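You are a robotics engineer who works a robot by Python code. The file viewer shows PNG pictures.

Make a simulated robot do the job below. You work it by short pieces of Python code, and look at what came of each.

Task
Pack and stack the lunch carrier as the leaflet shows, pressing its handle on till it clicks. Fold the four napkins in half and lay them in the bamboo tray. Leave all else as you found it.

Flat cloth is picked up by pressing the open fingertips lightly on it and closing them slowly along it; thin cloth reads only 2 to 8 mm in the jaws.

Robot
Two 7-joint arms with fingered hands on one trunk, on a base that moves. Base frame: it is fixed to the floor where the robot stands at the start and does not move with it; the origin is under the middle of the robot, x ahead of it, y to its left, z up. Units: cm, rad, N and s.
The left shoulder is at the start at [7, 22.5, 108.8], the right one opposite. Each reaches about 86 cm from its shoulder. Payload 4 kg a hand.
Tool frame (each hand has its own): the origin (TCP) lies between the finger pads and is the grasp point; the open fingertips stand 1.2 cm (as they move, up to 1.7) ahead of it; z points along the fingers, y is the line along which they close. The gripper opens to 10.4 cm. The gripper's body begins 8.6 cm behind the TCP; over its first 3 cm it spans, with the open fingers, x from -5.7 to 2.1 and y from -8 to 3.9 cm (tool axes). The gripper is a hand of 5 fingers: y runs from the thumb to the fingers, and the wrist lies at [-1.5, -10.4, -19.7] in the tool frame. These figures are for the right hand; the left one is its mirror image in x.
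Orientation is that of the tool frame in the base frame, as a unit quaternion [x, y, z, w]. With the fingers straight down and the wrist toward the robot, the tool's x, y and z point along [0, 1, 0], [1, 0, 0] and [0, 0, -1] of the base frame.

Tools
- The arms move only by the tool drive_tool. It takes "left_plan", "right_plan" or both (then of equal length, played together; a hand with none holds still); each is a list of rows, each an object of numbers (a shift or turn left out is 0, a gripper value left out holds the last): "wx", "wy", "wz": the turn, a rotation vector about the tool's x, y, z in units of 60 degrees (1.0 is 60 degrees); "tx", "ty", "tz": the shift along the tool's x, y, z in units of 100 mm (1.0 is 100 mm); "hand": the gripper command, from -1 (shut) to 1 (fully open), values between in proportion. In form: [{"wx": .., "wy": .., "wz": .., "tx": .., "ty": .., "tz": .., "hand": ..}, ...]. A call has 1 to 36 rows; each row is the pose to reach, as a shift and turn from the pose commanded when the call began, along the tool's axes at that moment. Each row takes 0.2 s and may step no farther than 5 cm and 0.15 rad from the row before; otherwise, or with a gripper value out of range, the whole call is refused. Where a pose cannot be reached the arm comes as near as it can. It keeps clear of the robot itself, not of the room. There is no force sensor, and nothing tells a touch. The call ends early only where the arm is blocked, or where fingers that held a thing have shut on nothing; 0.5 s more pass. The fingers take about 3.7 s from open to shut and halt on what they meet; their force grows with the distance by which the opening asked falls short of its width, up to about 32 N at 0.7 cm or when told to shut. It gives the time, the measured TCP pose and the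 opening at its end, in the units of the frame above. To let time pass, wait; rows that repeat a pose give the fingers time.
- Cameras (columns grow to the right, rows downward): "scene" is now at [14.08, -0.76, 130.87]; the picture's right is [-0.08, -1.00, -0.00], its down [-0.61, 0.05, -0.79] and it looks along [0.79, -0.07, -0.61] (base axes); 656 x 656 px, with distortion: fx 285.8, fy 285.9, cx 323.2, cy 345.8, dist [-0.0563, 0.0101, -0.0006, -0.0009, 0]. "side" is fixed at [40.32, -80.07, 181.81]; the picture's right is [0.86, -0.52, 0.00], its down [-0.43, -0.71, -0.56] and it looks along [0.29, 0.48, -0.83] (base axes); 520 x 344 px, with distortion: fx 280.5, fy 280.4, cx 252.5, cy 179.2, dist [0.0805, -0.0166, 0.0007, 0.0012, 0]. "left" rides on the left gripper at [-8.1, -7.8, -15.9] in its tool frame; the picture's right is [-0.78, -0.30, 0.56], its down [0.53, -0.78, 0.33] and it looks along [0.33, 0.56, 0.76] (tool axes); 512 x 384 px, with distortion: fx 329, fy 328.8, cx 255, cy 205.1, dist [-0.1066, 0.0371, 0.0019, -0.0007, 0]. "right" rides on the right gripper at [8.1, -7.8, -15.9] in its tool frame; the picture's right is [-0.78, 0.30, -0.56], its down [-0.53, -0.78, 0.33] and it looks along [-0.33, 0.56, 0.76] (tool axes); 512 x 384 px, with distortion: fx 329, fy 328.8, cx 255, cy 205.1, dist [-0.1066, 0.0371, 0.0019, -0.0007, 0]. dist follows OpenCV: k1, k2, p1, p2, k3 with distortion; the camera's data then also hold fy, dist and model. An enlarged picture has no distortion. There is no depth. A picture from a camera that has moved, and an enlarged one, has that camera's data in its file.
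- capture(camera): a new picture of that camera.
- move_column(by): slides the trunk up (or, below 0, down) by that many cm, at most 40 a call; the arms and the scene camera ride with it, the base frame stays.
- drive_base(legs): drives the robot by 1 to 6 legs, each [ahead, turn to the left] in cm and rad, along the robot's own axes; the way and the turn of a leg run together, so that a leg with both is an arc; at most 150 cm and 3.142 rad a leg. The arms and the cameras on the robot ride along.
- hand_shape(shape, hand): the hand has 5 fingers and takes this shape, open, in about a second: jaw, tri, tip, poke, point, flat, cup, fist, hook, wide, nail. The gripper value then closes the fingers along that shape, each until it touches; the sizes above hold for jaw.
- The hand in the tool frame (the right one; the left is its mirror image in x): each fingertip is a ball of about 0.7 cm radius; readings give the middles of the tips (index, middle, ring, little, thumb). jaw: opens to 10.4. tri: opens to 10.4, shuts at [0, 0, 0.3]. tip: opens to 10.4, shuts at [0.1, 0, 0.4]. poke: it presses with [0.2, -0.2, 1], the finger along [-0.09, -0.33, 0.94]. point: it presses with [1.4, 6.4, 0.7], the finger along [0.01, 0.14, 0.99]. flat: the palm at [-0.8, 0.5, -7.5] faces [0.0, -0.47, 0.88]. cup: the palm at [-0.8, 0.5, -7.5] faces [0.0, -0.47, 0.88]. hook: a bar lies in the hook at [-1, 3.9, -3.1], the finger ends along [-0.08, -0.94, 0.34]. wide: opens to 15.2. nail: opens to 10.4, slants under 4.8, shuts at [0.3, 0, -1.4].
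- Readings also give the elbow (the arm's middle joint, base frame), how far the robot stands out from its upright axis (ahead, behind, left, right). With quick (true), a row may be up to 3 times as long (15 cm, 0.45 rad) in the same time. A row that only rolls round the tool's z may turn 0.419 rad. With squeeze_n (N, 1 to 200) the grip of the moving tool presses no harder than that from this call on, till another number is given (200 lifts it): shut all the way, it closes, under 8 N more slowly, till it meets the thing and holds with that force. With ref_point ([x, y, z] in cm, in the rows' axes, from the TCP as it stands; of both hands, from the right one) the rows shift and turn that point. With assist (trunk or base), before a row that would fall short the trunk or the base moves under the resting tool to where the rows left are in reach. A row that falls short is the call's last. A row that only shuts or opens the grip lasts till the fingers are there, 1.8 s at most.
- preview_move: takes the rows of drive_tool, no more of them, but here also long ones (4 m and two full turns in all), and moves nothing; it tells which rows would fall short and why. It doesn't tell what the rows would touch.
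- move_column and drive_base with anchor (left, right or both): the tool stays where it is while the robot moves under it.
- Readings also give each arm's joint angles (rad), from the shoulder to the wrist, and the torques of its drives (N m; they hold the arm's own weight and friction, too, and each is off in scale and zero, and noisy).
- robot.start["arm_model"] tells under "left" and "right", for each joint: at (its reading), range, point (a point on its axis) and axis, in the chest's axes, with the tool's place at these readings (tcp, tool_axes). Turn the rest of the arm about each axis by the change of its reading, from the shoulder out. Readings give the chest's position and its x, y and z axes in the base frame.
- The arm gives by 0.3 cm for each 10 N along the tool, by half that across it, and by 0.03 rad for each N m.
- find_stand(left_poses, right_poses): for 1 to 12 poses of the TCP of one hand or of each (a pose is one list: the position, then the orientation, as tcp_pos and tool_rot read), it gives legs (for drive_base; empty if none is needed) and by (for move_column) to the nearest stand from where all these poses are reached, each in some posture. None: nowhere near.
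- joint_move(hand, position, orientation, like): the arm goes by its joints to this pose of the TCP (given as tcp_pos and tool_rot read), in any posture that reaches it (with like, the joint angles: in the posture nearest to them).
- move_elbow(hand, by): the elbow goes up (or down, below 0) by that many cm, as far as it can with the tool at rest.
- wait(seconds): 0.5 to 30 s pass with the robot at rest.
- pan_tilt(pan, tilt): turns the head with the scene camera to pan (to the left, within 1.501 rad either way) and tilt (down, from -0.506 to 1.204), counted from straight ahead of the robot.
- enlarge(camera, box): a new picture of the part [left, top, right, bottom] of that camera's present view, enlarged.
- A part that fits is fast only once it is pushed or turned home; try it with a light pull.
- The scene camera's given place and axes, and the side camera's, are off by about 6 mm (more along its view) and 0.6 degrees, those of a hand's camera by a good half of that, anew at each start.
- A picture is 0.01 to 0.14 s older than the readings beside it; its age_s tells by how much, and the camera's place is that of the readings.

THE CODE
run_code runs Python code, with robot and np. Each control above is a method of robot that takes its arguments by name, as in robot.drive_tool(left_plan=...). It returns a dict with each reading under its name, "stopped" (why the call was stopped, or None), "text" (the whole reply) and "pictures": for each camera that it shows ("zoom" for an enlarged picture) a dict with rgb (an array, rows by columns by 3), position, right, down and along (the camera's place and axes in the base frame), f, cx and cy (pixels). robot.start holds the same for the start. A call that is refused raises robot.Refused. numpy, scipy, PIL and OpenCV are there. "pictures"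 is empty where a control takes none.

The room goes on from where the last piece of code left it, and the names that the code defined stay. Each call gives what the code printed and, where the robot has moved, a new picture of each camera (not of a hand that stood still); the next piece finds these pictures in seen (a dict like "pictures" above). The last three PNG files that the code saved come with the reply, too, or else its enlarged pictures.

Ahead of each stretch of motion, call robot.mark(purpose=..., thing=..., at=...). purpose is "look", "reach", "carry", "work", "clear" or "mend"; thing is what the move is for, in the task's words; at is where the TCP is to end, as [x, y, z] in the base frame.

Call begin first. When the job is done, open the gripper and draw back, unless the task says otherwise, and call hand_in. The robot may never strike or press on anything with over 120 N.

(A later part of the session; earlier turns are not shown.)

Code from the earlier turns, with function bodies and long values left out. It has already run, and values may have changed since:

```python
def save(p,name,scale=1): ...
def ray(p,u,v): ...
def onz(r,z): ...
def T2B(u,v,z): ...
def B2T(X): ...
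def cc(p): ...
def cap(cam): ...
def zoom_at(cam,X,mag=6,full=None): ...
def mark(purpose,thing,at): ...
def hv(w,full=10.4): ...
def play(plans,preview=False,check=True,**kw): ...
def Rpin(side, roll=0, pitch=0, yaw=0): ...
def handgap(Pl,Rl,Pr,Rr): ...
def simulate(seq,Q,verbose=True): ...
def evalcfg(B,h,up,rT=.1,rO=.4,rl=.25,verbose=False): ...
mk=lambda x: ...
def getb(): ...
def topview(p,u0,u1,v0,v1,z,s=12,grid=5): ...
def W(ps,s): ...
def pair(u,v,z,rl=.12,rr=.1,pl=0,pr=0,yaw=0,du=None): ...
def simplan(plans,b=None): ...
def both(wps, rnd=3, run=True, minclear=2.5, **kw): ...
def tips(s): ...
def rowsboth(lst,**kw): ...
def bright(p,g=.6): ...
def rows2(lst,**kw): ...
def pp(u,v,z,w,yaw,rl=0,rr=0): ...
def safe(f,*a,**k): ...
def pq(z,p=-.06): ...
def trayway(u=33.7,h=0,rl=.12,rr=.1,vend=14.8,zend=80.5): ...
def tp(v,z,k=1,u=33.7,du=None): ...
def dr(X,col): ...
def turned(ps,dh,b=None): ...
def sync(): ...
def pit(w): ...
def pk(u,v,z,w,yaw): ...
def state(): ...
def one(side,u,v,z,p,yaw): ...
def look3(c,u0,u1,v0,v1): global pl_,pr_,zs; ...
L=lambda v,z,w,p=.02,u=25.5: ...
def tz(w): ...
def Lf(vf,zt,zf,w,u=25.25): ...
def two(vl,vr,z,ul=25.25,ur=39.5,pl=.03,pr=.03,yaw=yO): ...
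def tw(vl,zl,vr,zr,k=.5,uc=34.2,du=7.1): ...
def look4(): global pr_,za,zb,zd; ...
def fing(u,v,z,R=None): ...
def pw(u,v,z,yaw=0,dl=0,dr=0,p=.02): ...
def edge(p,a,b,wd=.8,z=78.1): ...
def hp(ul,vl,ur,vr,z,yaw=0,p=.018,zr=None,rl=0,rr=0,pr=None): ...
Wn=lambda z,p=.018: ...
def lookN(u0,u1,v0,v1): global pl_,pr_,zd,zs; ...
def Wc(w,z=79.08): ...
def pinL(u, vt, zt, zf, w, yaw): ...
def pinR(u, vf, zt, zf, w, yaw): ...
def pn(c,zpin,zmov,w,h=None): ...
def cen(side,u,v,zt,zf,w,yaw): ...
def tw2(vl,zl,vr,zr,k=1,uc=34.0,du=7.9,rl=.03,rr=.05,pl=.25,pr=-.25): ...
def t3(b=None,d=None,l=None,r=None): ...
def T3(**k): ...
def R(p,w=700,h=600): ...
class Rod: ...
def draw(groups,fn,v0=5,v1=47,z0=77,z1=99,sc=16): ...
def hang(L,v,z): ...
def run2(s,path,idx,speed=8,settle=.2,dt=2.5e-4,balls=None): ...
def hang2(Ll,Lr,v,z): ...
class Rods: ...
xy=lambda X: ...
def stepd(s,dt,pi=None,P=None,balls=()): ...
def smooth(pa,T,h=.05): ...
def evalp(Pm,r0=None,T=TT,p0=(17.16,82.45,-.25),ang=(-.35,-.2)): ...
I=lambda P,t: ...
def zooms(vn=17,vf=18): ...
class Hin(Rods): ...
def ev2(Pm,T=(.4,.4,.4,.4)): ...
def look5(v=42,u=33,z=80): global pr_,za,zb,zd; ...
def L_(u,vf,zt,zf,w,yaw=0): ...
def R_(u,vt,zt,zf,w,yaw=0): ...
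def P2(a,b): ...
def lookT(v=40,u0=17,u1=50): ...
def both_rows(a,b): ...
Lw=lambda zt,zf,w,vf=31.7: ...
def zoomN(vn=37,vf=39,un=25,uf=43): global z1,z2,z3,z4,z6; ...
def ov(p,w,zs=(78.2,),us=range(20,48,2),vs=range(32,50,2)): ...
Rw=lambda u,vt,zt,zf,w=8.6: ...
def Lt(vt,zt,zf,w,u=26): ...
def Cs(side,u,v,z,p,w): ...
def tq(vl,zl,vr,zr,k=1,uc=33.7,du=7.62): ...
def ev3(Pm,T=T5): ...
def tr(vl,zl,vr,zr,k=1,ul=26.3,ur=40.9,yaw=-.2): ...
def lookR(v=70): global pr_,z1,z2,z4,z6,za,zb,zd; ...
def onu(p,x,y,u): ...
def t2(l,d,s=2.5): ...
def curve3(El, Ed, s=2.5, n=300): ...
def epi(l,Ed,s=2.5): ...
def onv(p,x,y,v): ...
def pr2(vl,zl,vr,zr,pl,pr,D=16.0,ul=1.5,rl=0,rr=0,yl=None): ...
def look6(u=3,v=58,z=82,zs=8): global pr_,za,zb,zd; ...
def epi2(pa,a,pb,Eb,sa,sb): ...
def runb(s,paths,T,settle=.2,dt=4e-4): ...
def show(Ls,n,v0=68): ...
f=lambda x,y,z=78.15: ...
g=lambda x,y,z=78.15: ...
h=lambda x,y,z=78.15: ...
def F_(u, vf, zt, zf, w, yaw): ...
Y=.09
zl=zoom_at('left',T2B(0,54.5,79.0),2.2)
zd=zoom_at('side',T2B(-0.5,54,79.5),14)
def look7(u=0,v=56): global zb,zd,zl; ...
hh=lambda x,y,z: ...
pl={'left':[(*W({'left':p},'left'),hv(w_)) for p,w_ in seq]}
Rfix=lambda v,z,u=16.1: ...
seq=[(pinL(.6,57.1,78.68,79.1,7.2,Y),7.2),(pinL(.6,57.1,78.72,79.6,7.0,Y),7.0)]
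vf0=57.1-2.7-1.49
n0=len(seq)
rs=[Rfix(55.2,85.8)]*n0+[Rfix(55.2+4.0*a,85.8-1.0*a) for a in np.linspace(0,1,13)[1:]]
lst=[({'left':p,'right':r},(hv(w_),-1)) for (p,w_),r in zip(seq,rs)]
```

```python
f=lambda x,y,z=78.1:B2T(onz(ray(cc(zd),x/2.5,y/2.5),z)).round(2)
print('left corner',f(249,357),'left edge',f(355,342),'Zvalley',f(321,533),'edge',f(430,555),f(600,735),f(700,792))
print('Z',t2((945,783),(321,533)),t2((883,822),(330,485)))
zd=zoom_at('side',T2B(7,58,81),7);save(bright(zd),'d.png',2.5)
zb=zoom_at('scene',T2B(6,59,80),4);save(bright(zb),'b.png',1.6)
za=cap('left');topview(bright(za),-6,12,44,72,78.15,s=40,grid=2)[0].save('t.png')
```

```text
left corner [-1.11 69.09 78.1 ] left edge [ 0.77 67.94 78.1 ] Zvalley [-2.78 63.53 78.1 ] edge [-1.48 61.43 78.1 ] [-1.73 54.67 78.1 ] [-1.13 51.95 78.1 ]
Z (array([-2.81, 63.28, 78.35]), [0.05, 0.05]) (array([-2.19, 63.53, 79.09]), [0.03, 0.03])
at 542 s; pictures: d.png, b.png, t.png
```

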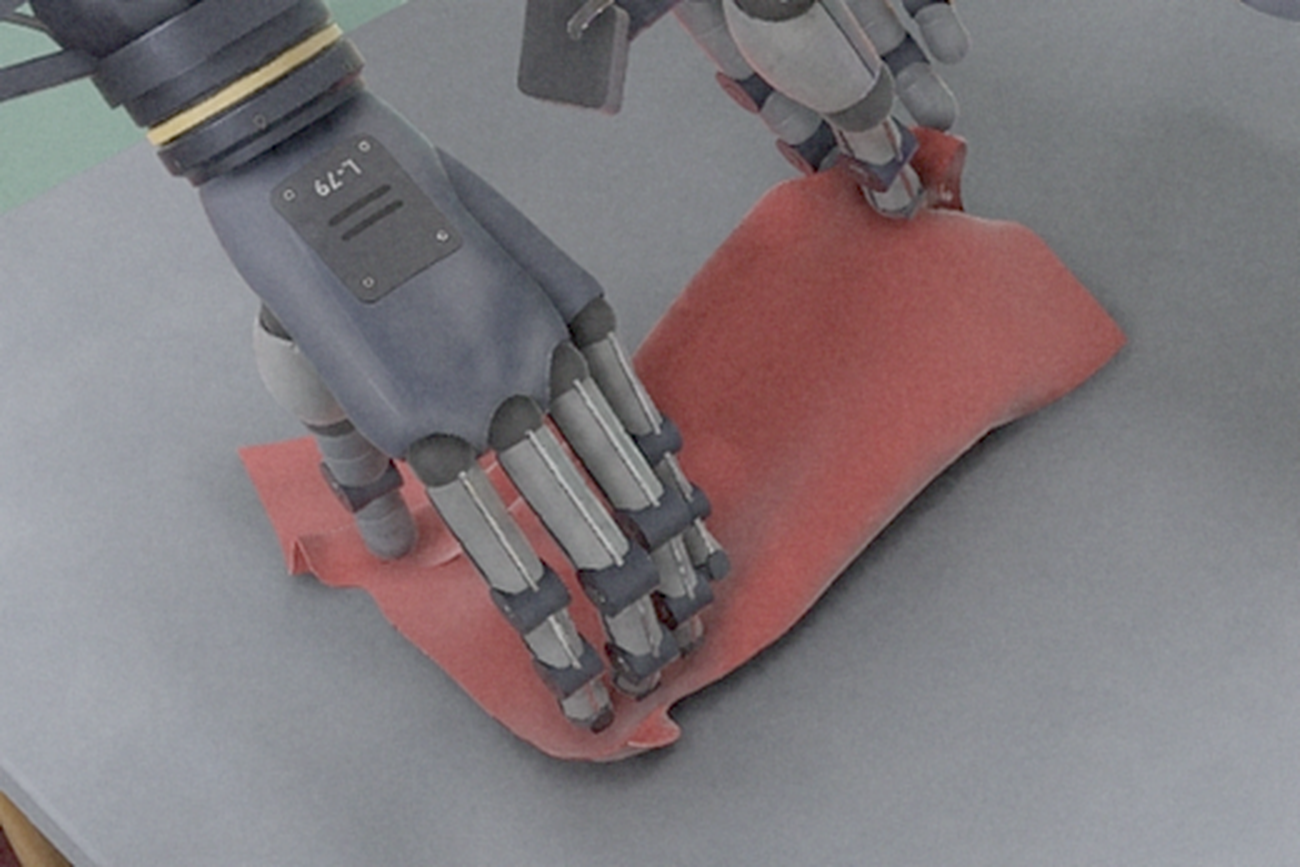

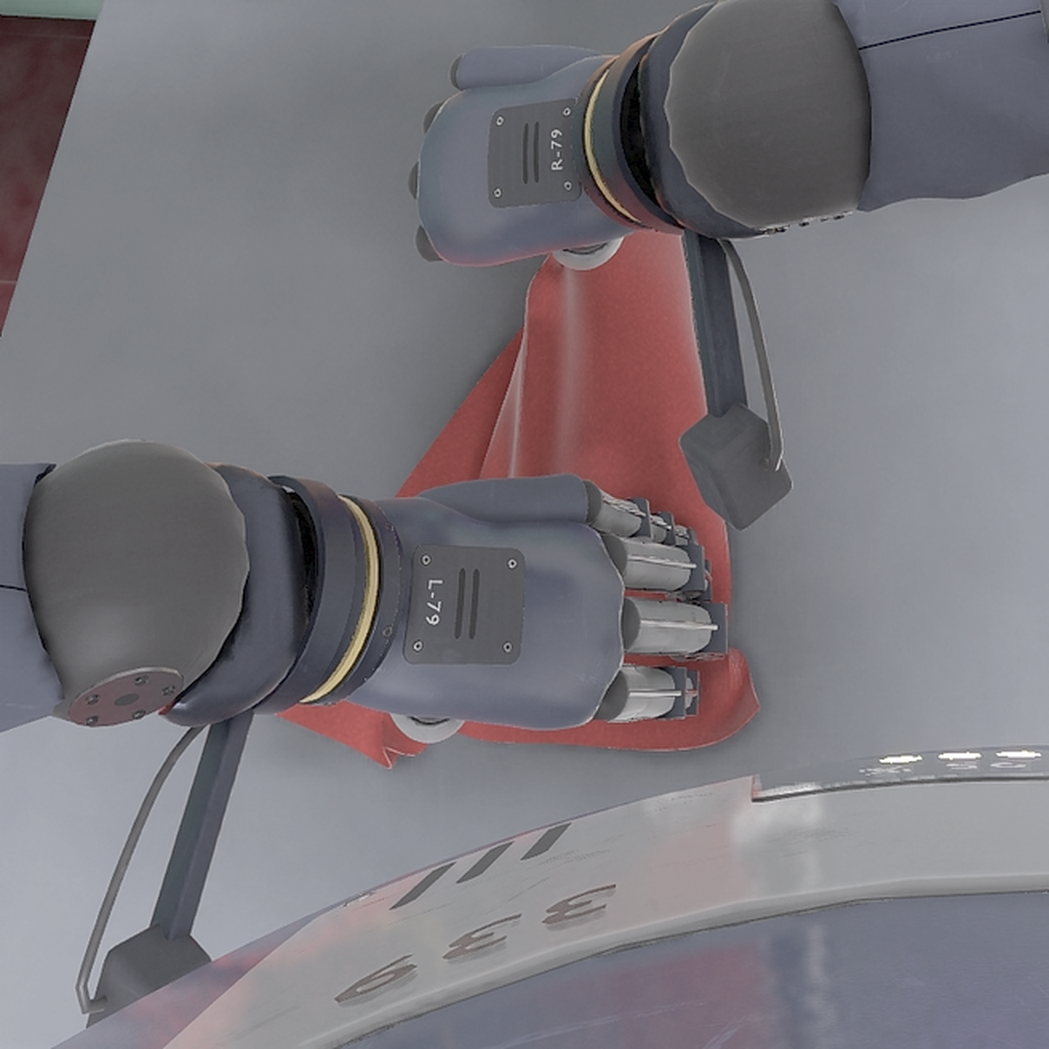

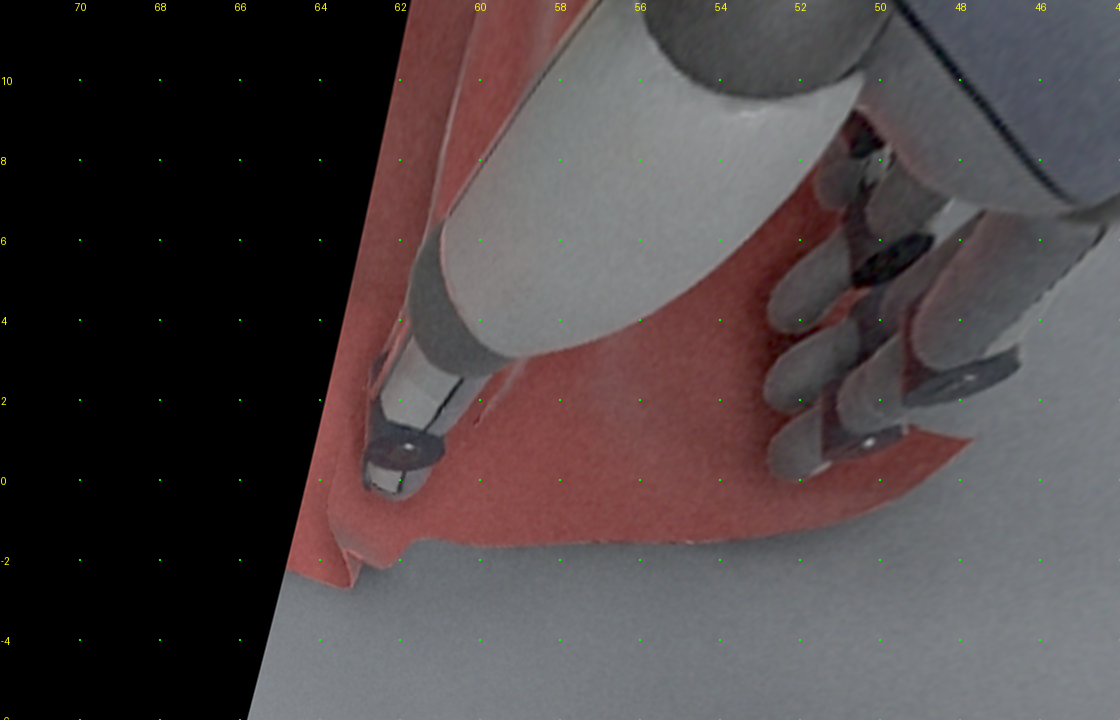

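```python
mark('mend','red napkin',T2B(0.2,63,79.0))
Y=0.0
seq=[(F_(.9,52.8,79.1,79.1,8.3,.08),8.3),(F_(.8,53.2,80.2,80.1,8.0,.06),8.0),(F_(.7,54.4,80.8,80.6,7.6,.04),7.6),(F_(.55,55.8,80.8,80.5,7.2,.02),7.2),(F_(.4,56.9,80.4,80.1,6.8,0),6.8),(F_(.3,57.3,79.7,79.5,6.5,0),6.5)]
for zt,zf in [(79.1,79.0),(78.72,78.65),(78.5,78.45),(78.5,78.45)]: seq.append((F_(.3,57.3,zt,zf,6.5,0),6.5))
n0=len(seq)
for w in np.linspace(6.5,10.2,9)[1:]: seq.append((F_(.3,57.3,78.44,78.42,w,0),w))
rs=[Rfix(59.2,84.8)]*n0+[Rfix(59.2+.3*a,84.8-.6*a,16.1-.4*a) for a in np.linspace(0,1,9)[1:]]
lst=[({'left':p,'right':r},(hv(w_),-1)) for (p,w_),r in zip(seq,rs)]
simplan({s:[(*W(ps,s),0) for ps,h in lst] for s in('left','right')})
safe(rows2,lst);state();look7(0,61)
```

```text
sim left clear 55.5 margin (0.54, 3) j6min 0.28 err 0.0 q [ 0.76  0.86 -2.02  1.85  1.1  -0.28 -0.76]
  sim right clear 16.2 margin (0.76, 4) j6min 0.77 err 0.0 q [ 0.74  0.37 -1.7   1.73  0.41 -0.77  0.17]
  hand gap 5.7
left t 546.1 at [51.28 38.02 79.06] err [ 0.076 -0.039  0.347] rot err [-0.007 -0.007  0.001] open 9.8 q [0.759, 0.864, -2.016, 1.861, 1.094, -0.279, -0.763] chest z 136.41
right t 546.1 at [67.03 37.76 84.12] err [ 0.008 -0.08  -0.08 ] rot err [ 0.001 -0.003 -0.003] open 0.0 q [0.735, 0.374, -1.696, 1.738, 0.401, -0.766, 0.175] chest z 136.41
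left open 9.8 tcp [ 0.37 63.07 79.06] tips [[-0.11, 57.42, 78.84], [1.53, 57.16, 78.86], [0.34, 69.1, 78.75]] tq [ 2.33  4.4  -0.68 -3.45  0.25 -0.35 -0.07]
right open 0.0 tcp [15.69 59.42 84.12] tips [[15.3, 59.87, 83.42], [16.83, 59.81, 83.92], [15.93, 58.54, 83.8]] tq [ 1.45 -2.71  1.17  1.46 -0.2   0.23  0.02]
at 546 s; pictures: scene, right, left, side, l.png, d.png, t.png
```

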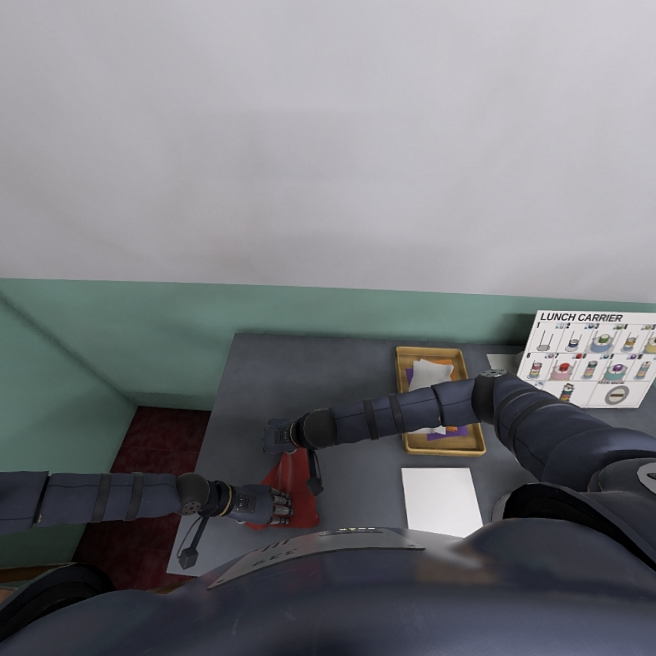

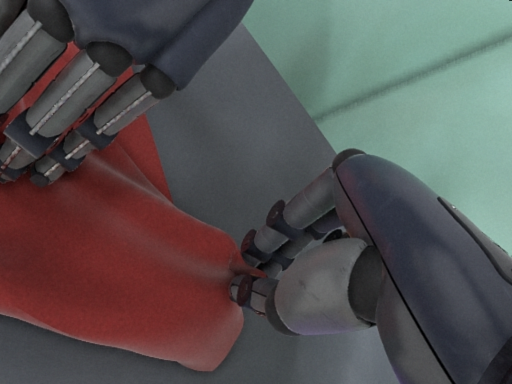

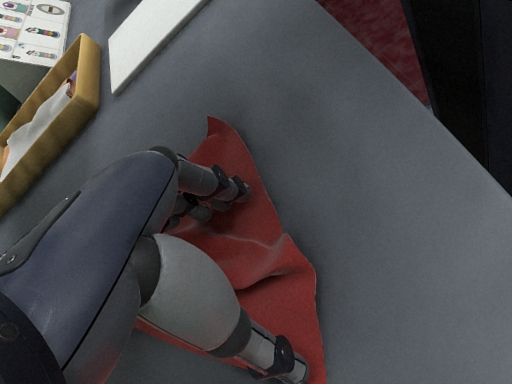

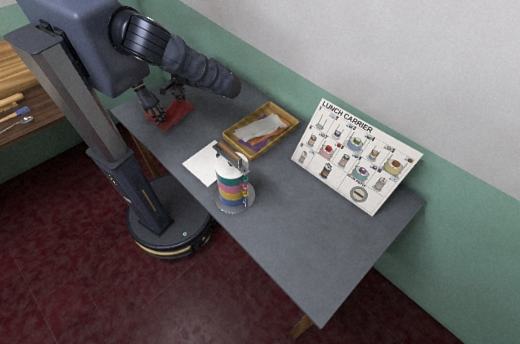

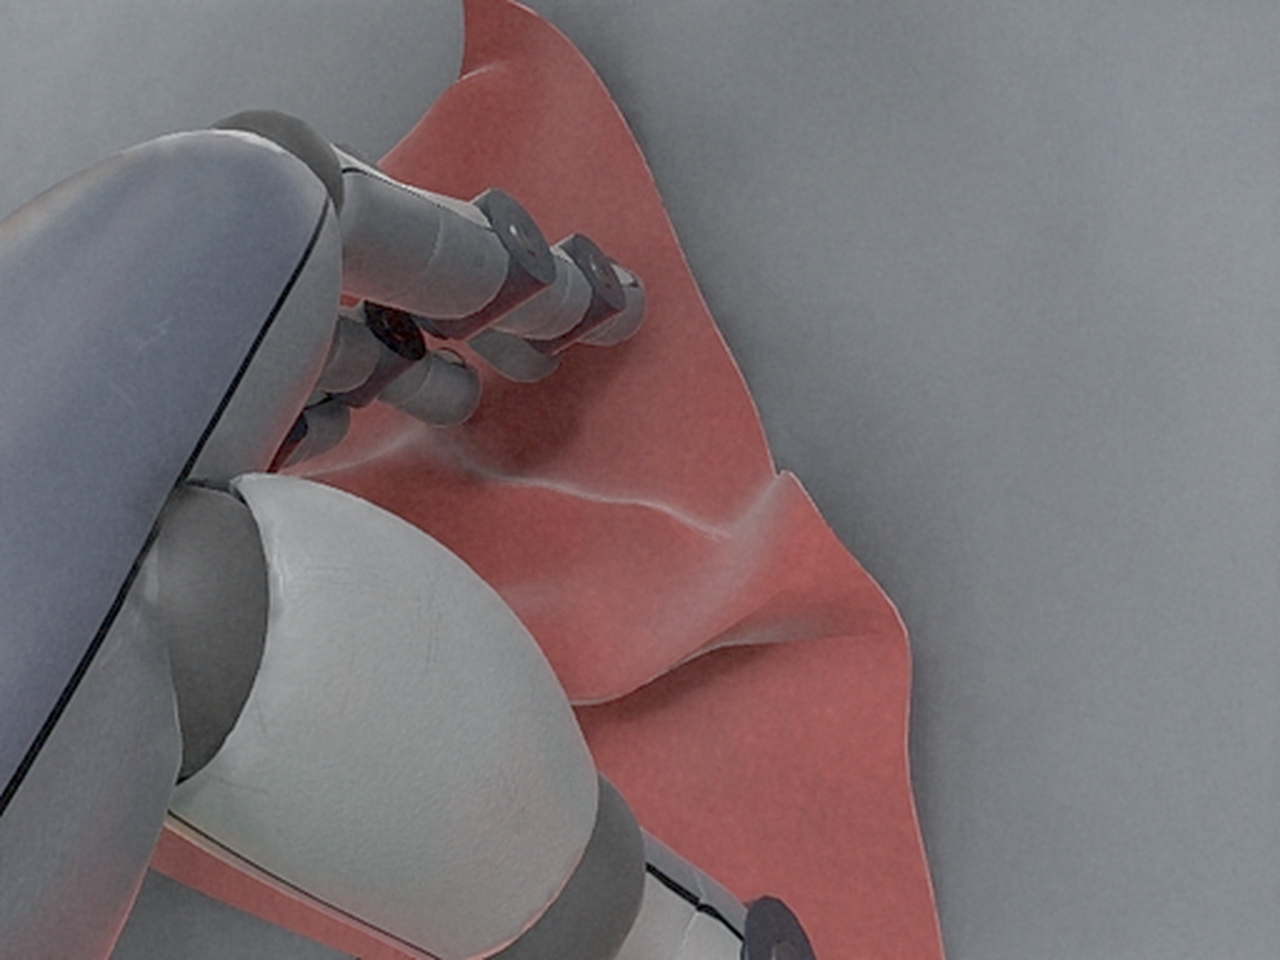

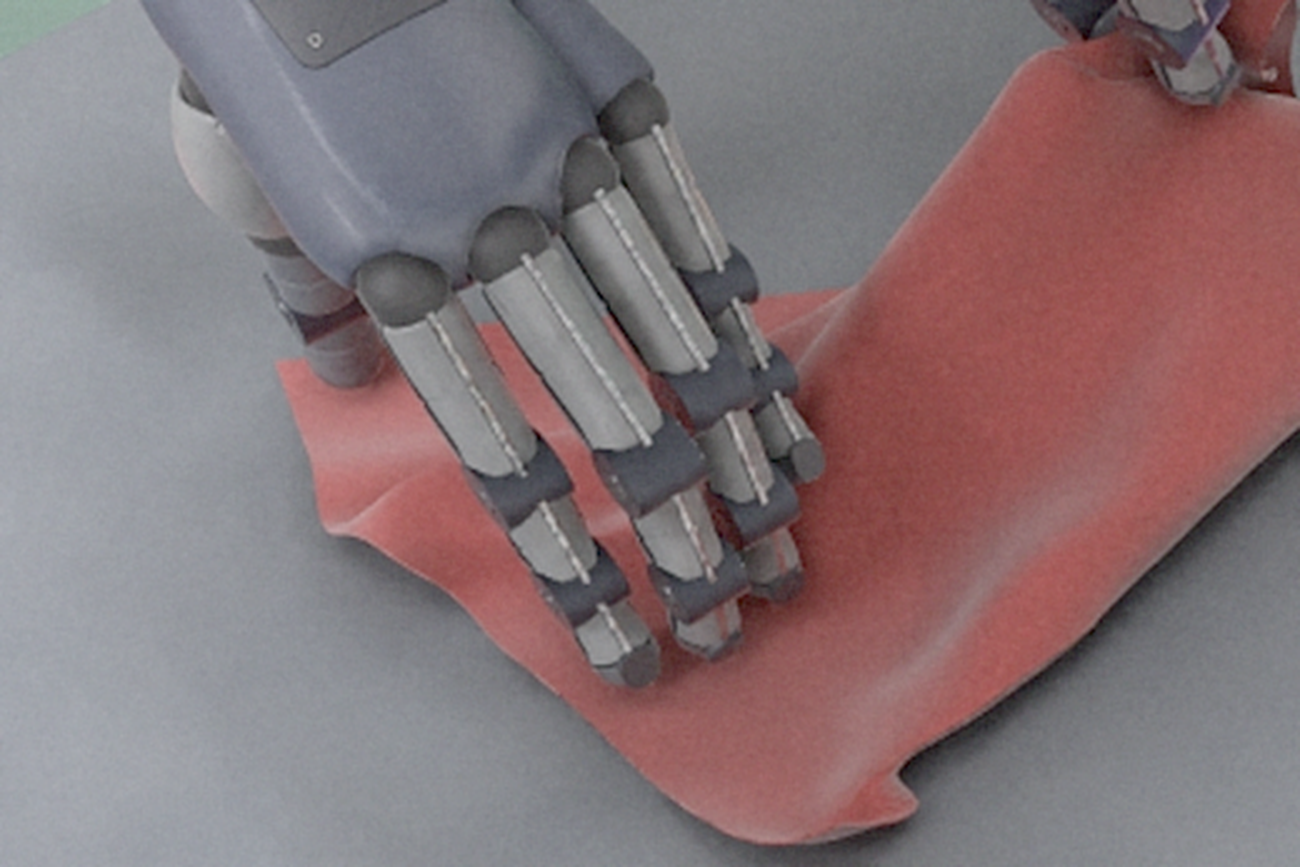

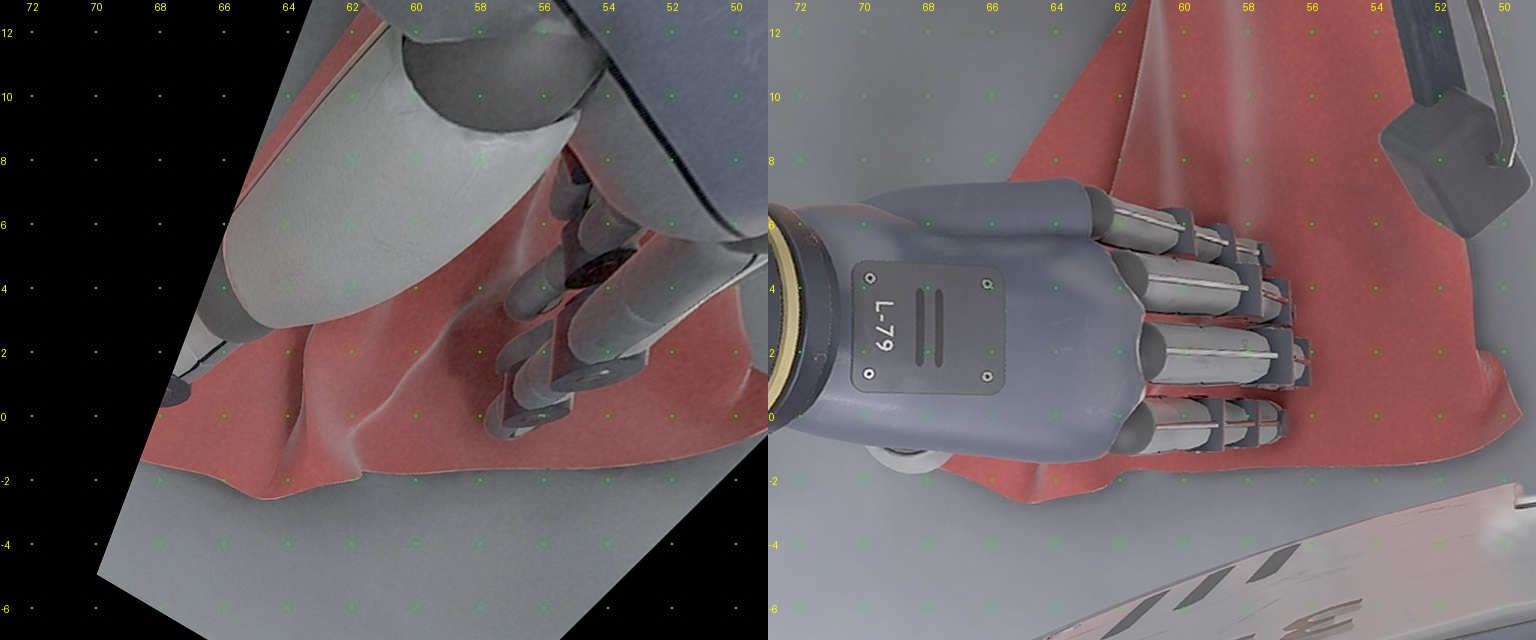

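```python
mark('mend','red napkin',T2B(1.5,60.5,82.6))
ls=[(F_(.3,57.3,79.0,79.0,10.0,0),10.0),(F_(.3,57.2,80.0,80.0,9.9,0),9.9)]
for a in np.linspace(0,1,8)[1:]:
    w=9.9-2.3*a;z=80.0+2.3*min(1,a*1.8);ls.append((F_(.3+1.0*a,57.2-1.3*a,z,z,w,0),w))
rs=[Rfix(59.5,84.2,15.7)]+[Rfix(59.5-2.3*a,84.2+3.0*a,15.7+.1*a) for a in np.linspace(0,1,9)[1:]]
lst=[({'left':p,'right':r},(hv(w_),-1)) for (p,w_),r in zip(ls,rs)]
simplan({s:[(*W(ps,s),0) for ps,h in lst] for s in('left','right')})
safe(rows2,lst);state();look7(1,60)
```

```text
sim left clear 58.1 margin (0.53, 4) j6min 0.3 err 0.0 q [ 0.74  0.86 -1.9   1.98  0.95 -0.43 -0.59]
  sim right clear 16.2 margin (0.64, 4) j6min 0.77 err 0.0 q [ 0.78  0.46 -1.69  1.88  0.43 -0.82  0.18]
  hand gap 4.7
left t 548.5 at [52.75 35.63 82.64] err [-0.011 -0.008  0.024] rot err [ 0.001  0.    -0.001] open 7.83 q [0.733, 0.867, -1.901, 1.984, 0.951, -0.435, -0.59] chest z 136.4
right t 548.5 at [67.67 35.52 87.13] err [ 0.055 -0.095 -0.07 ] rot err [ 0.001 -0.003 -0.003] open 0.0 q [0.768, 0.461, -1.684, 1.88, 0.426, -0.82, 0.176] chest z 136.4
left open 7.83 tcp [ 1.29 60.41 82.64] tips [[0.66, 55.88, 82.14], [2.41, 55.9, 82.32], [1.23, 64.66, 82.14]] tq [ 2.72  5.45  1.94 -1.58  0.59  0.2   0.06]
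right open 0.0 tcp [15.83 57.1  87.13] tips [[15.44, 57.55, 86.43], [16.98, 57.49, 86.93], [16.07, 56.22, 86.81]] tq [ 2.29 -1.48  1.33  1.31 -0.14  0.17  0.01]
at 548 s; pictures: scene, right, left, side, l.png, d.png, t.png
```

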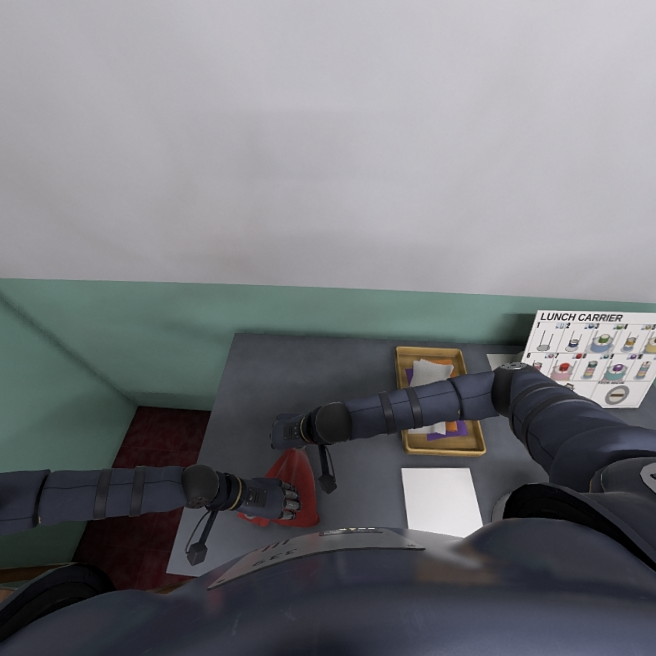

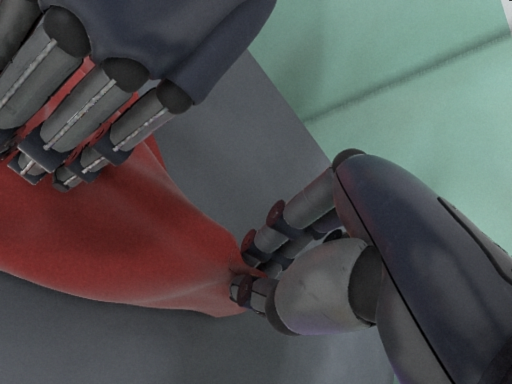

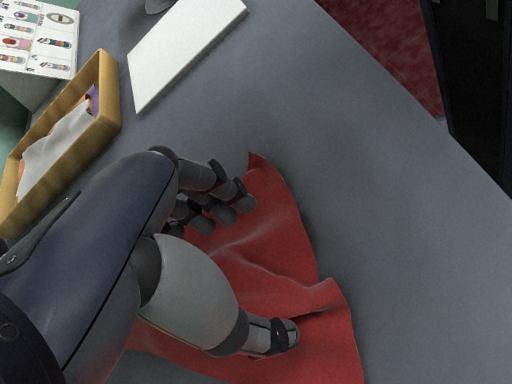

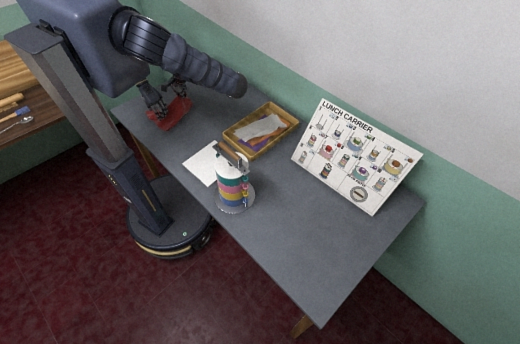

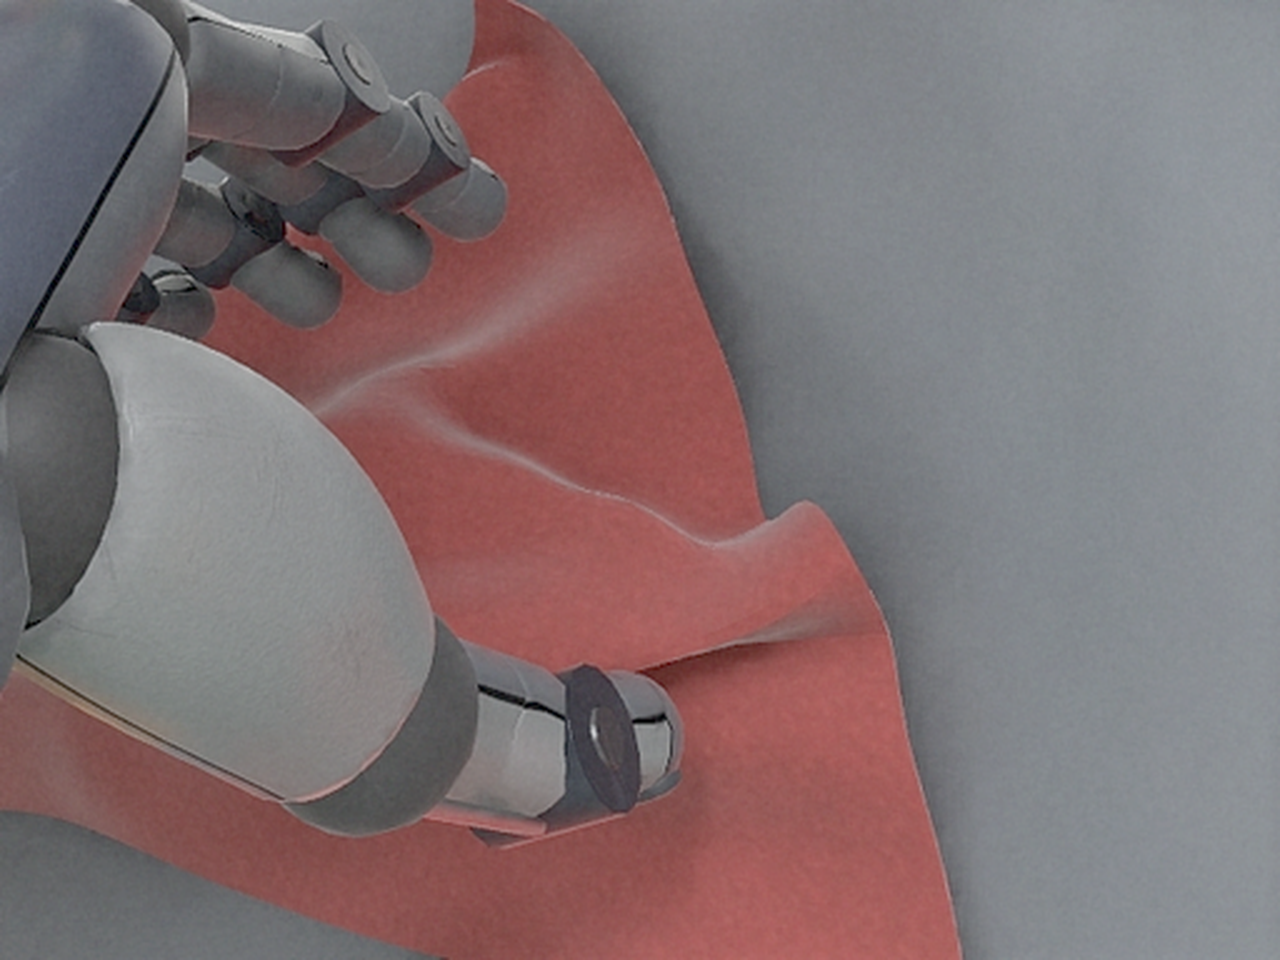

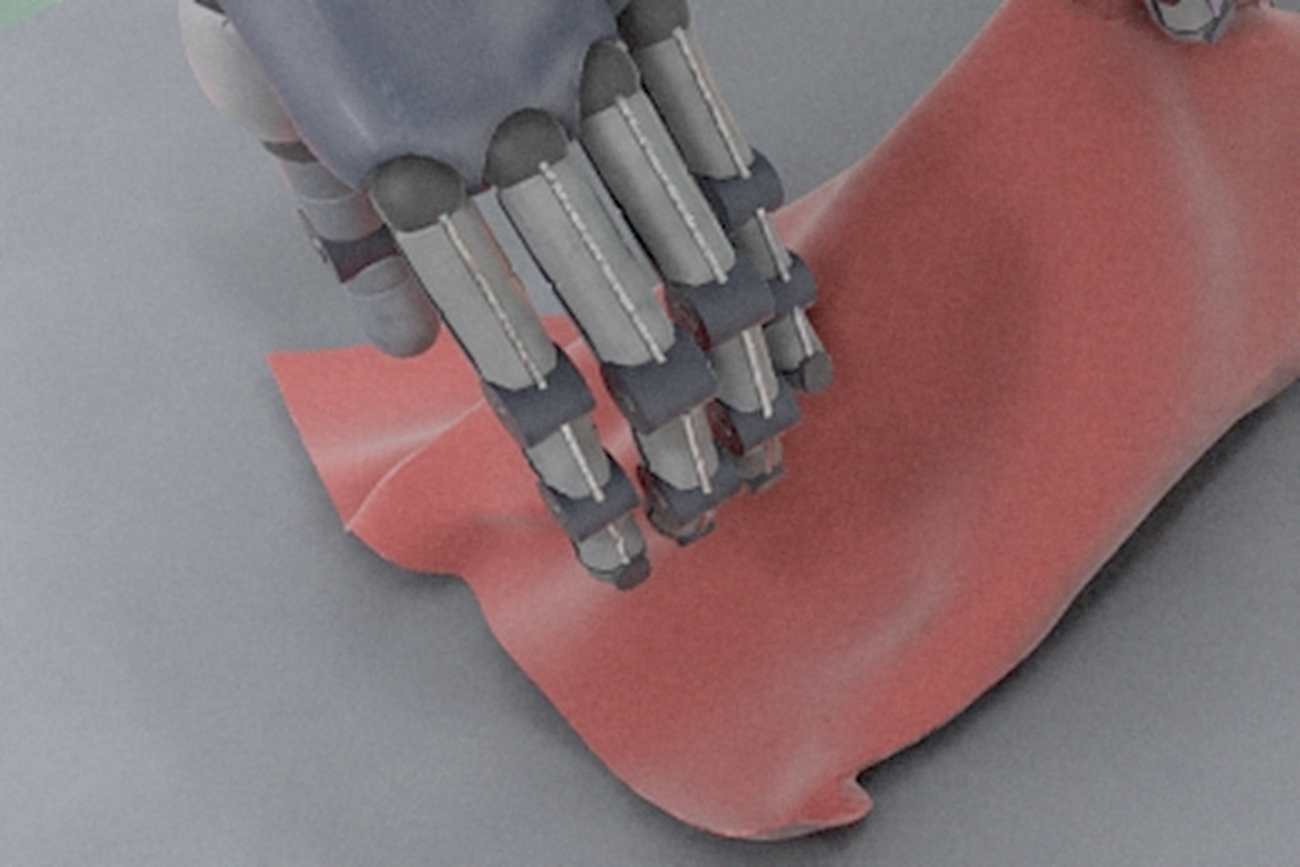

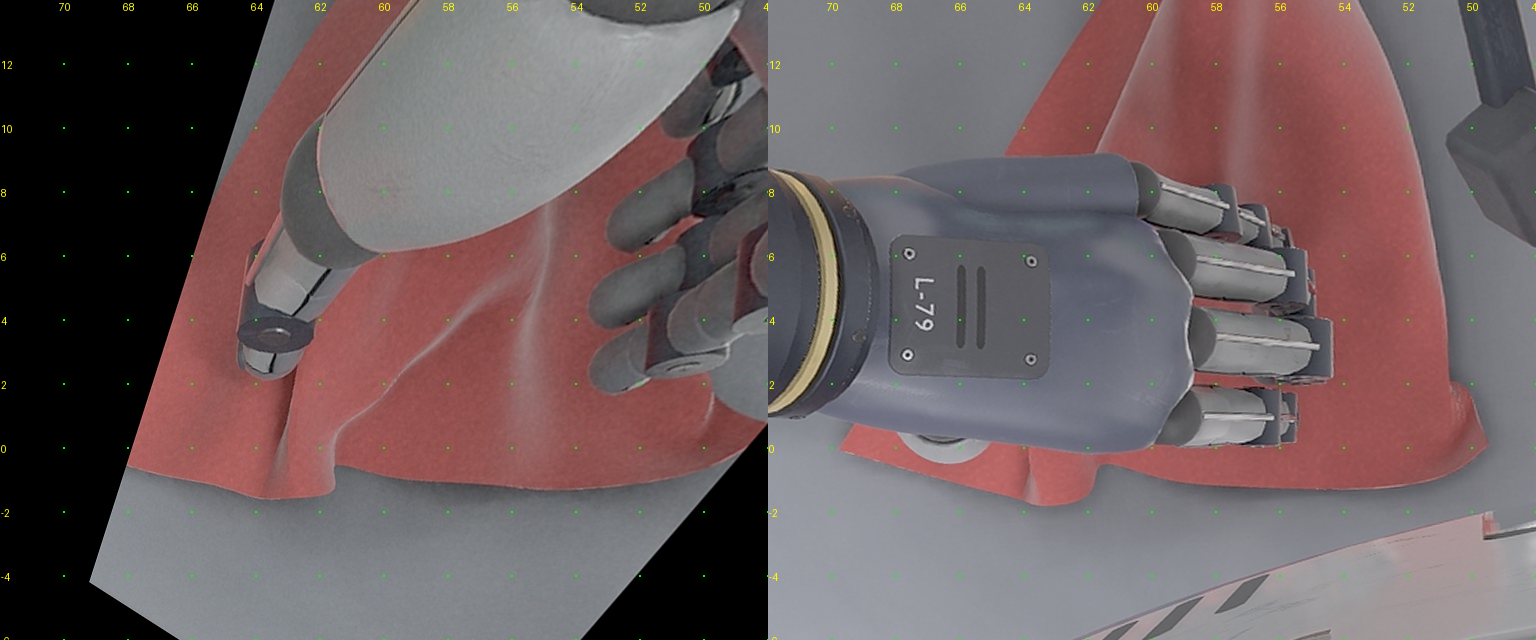

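```python
for u in (3.0,3.6,4.2,4.8):
    for rr in (.2,0.05,-.1):
        g=[]
        for w,z in ((8.5,82),(8.5,79.2),(4.5,79.2),(0.5,79.3)):
            a=W({'left':cen('left',u,59,z,z,w,.08)},'left');b=W({'right':(np.array([15.8,57.2,87.2]),Rpin('right',rr,-.05,.09))},'right')
            g.append(round(handgap(*a,*b),1))
        print(u,rr,g)
f=lambda x,y,z=78.1:B2T(onz(ray(cc(zd),x/2.5,y/2.5),z)).round(2)
print('left corner',f(269,353),f(565,318),'edge',f(348,528),f(465,578),f(620,777),f(740,835),'hem',f(862,772),f(1030,655))
zr=zoom_at('right',T2B(7,59,81),1.5);save(bright(zr),'r.png',2)
zl=zoom_at('left',T2B(4,60,80),1.5);save(bright(zl),'l.png',2.5)
```

```text
3.0 0.2 [np.float64(3.2), np.float64(4.3), np.float64(4.3), np.float64(4.3)]
3.0 0.05 [np.float64(4.4), np.float64(4.8), np.float64(4.8), np.float64(4.8)]
3.0 -0.1 [np.float64(5.5), np.float64(5.4), np.float64(5.4), np.float64(5.4)]
3.6 0.2 [np.float64(2.6), np.float64(3.7), np.float64(3.7), np.float64(3.7)]
3.6 0.05 [np.float64(3.8), np.float64(4.2), np.float64(4.2), np.float64(4.2)]
3.6 -0.1 [np.float64(5.0), np.float64(4.8), np.float64(4.8), np.float64(4.8)]
4.2 0.2 [np.float64(2.1), np.float64(3.1), np.float64(3.1), np.float64(3.1)]
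4.2 0.05 [np.float64(3.2), np.float64(3.6), np.float64(3.6), np.float64(3.6)]
4.2 -0.1 [np.float64(4.4), np.float64(4.2), np.float64(4.2), np.float64(4.2)]
4.8 0.2 [np.float64(1.5), np.float64(2.5), np.float64(2.5), np.float64(2.5)]
4.8 0.05 [np.float64(2.7), np.float64(3.1), np.float64(3.0), np.float64(3.0)]
4.8 -0.1 [np.float64(3.8), np.float64(3.6), np.float64(3.6), np.float64(3.6)]
left corner [ 0.05 70.18 78.1 ] [ 5.21 66.77 78.1 ] edge [-1.54 64.49 78.1 ] [-0.56 61.56 78.1 ] [-1.34 54.55 78.1 ] [-0.46 51.52 78.1 ] hem [ 2.31 51.29 78.1 ] [ 6.69 51.68 78.1 ]
at 548 s; pictures: r.png, l.png
```

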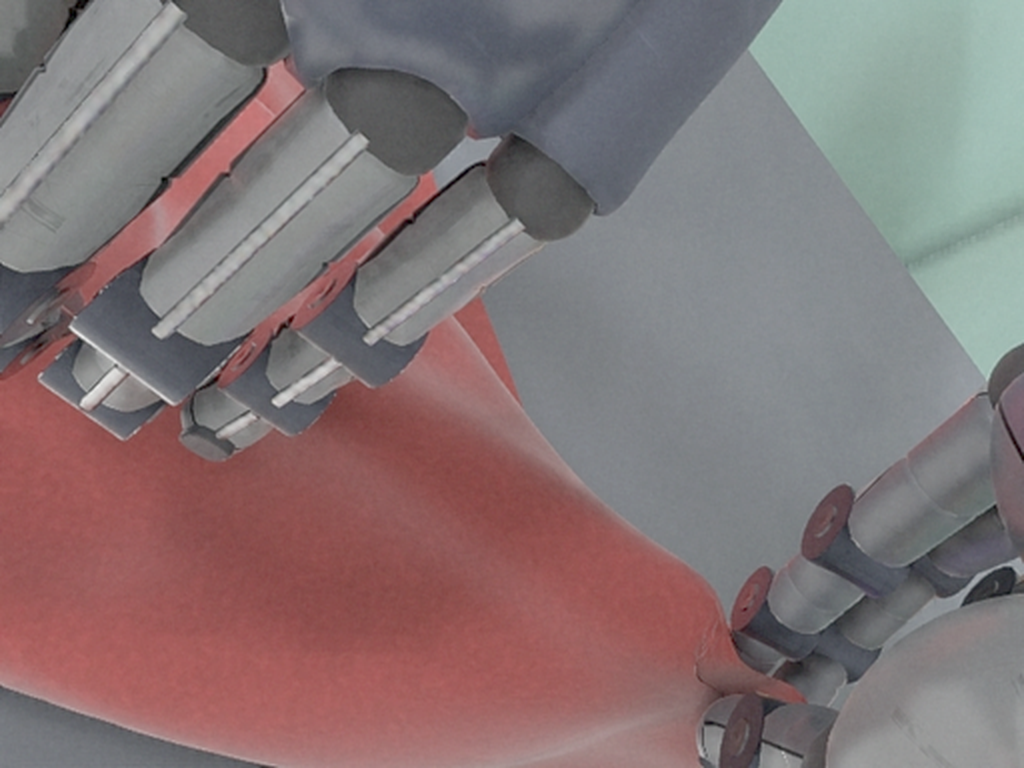

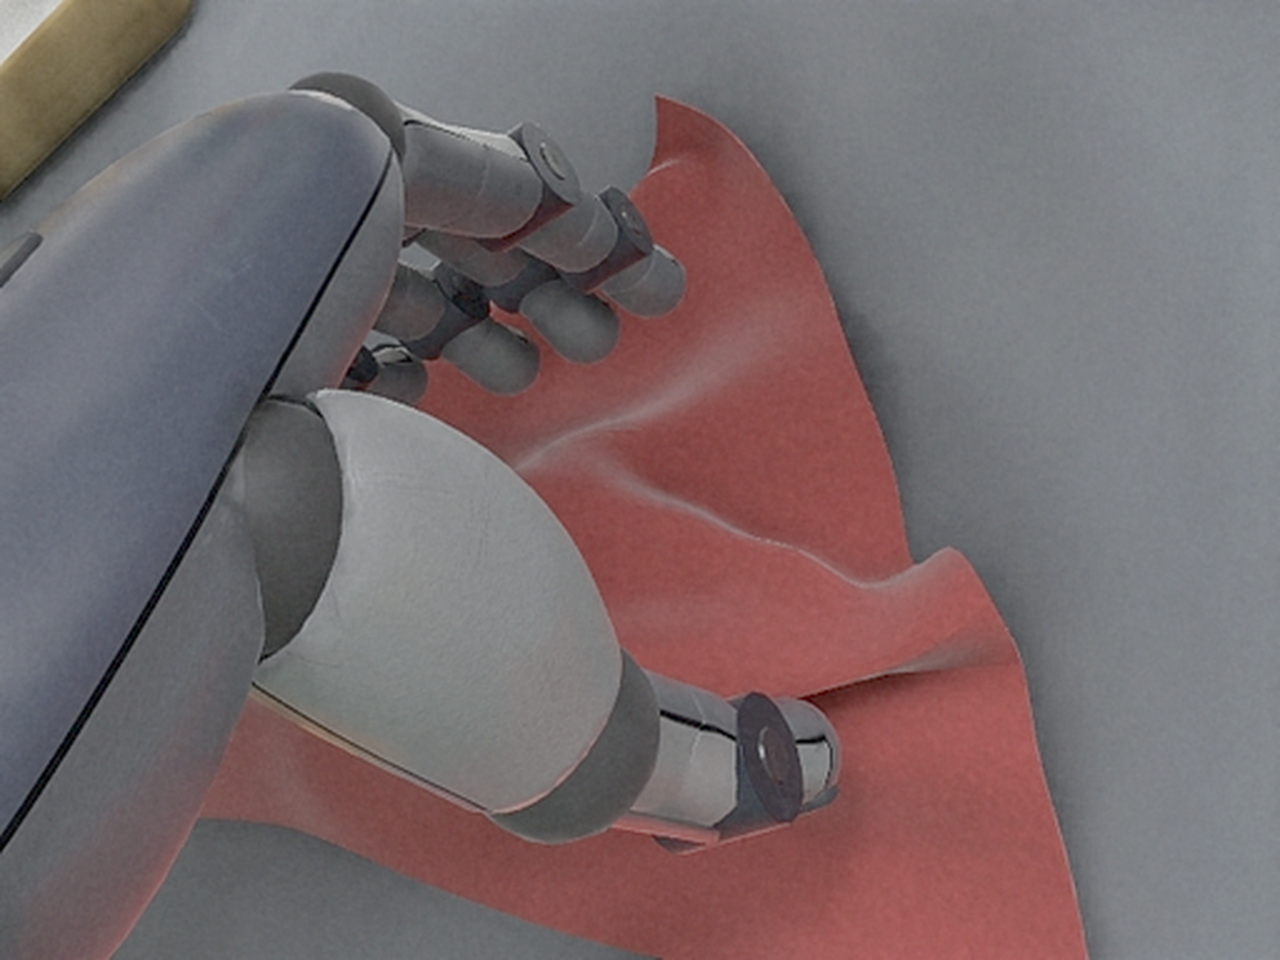

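```python
mark('work','red napkin',T2B(3.8,58.2,79.6))
Y=.06
ls=[(F_(2.0,55.3,82.1,82.1,8.1,.02),8.1),(F_(3.0,54.7,81.7,81.7,8.5,.04),8.5),(F_(3.8,54.3,81.0,80.9,8.7,Y),8.7),(F_(4.1,54.3,80.2,80.1,8.7,Y),8.7),(F_(4.1,54.3,79.6,79.4,8.7,Y),8.7),(F_(4.1,54.3,79.25,79.1,8.7,Y),8.7)]
for a in np.linspace(0,1,10)[1:]:
    w=8.7-4.5*a;ls.append((F_(4.1,54.3+1.1*a,79.2,79.1,w,Y),w))
rs=[(np.array([15.8,57.2,87.2-.6*a]),Rpin('right',.2-.15*a,-.05,.09)) for a in np.clip(np.arange(1,len(ls)+1)/5,0,1)]
lst=[({'left':p,'right':r},(hv(w_),-1)) for (p,w_),r in zip(ls,rs)]
simplan({s:[(*W(ps,s),0) for ps,h in lst] for s in('left','right')})
safe(rows2,lst);state();look7(2,59)
```

```text
sim left clear 55.9 margin (0.54, 4) j6min 0.4 err 0.0 q [ 0.67  0.75 -1.84  1.84  0.91 -0.43 -0.51]
  sim right clear 16.5 margin (0.65, 4) j6min 0.74 err 0.0 q [ 0.84  0.45 -1.71  1.8   0.7  -0.74  0.09]
  hand gap 3.7
left t 552.0 at [55.81 34.06 79.49] err [ 0.005  0.009 -0.004] rot err [-0.006 -0.006 -0.004] open 3.4 q [0.675, 0.749, -1.845, 1.841, 0.916, -0.422, -0.525] chest z 136.4
right t 552.0 at [67.63 35.58 86.49] err [ 0.015 -0.035 -0.11 ] rot err [ 0.004  0.001 -0.007] open 0.0 q [0.827, 0.454, -1.7, 1.799, 0.688, -0.731, 0.096] chest z 136.4
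left open 3.4 tcp [ 3.94 58.22 79.49] tips [[3.47, 56.21, 79.29], [5.18, 55.74, 79.25], [3.75, 59.39, 79.46]] tq [ 3.7   3.95  2.14 -0.86  0.53  0.19 -0.06]
right open 0.0 tcp [15.81 57.16 86.49] tips [[15.32, 57.61, 85.85], [16.91, 57.54, 86.11], [15.98, 56.28, 86.15]] tq [ 2.6  -1.52  1.61  1.15 -0.04  0.26  0.01]
at 552 s; pictures: scene, right, left, side, l.png, d.png, t.png
```

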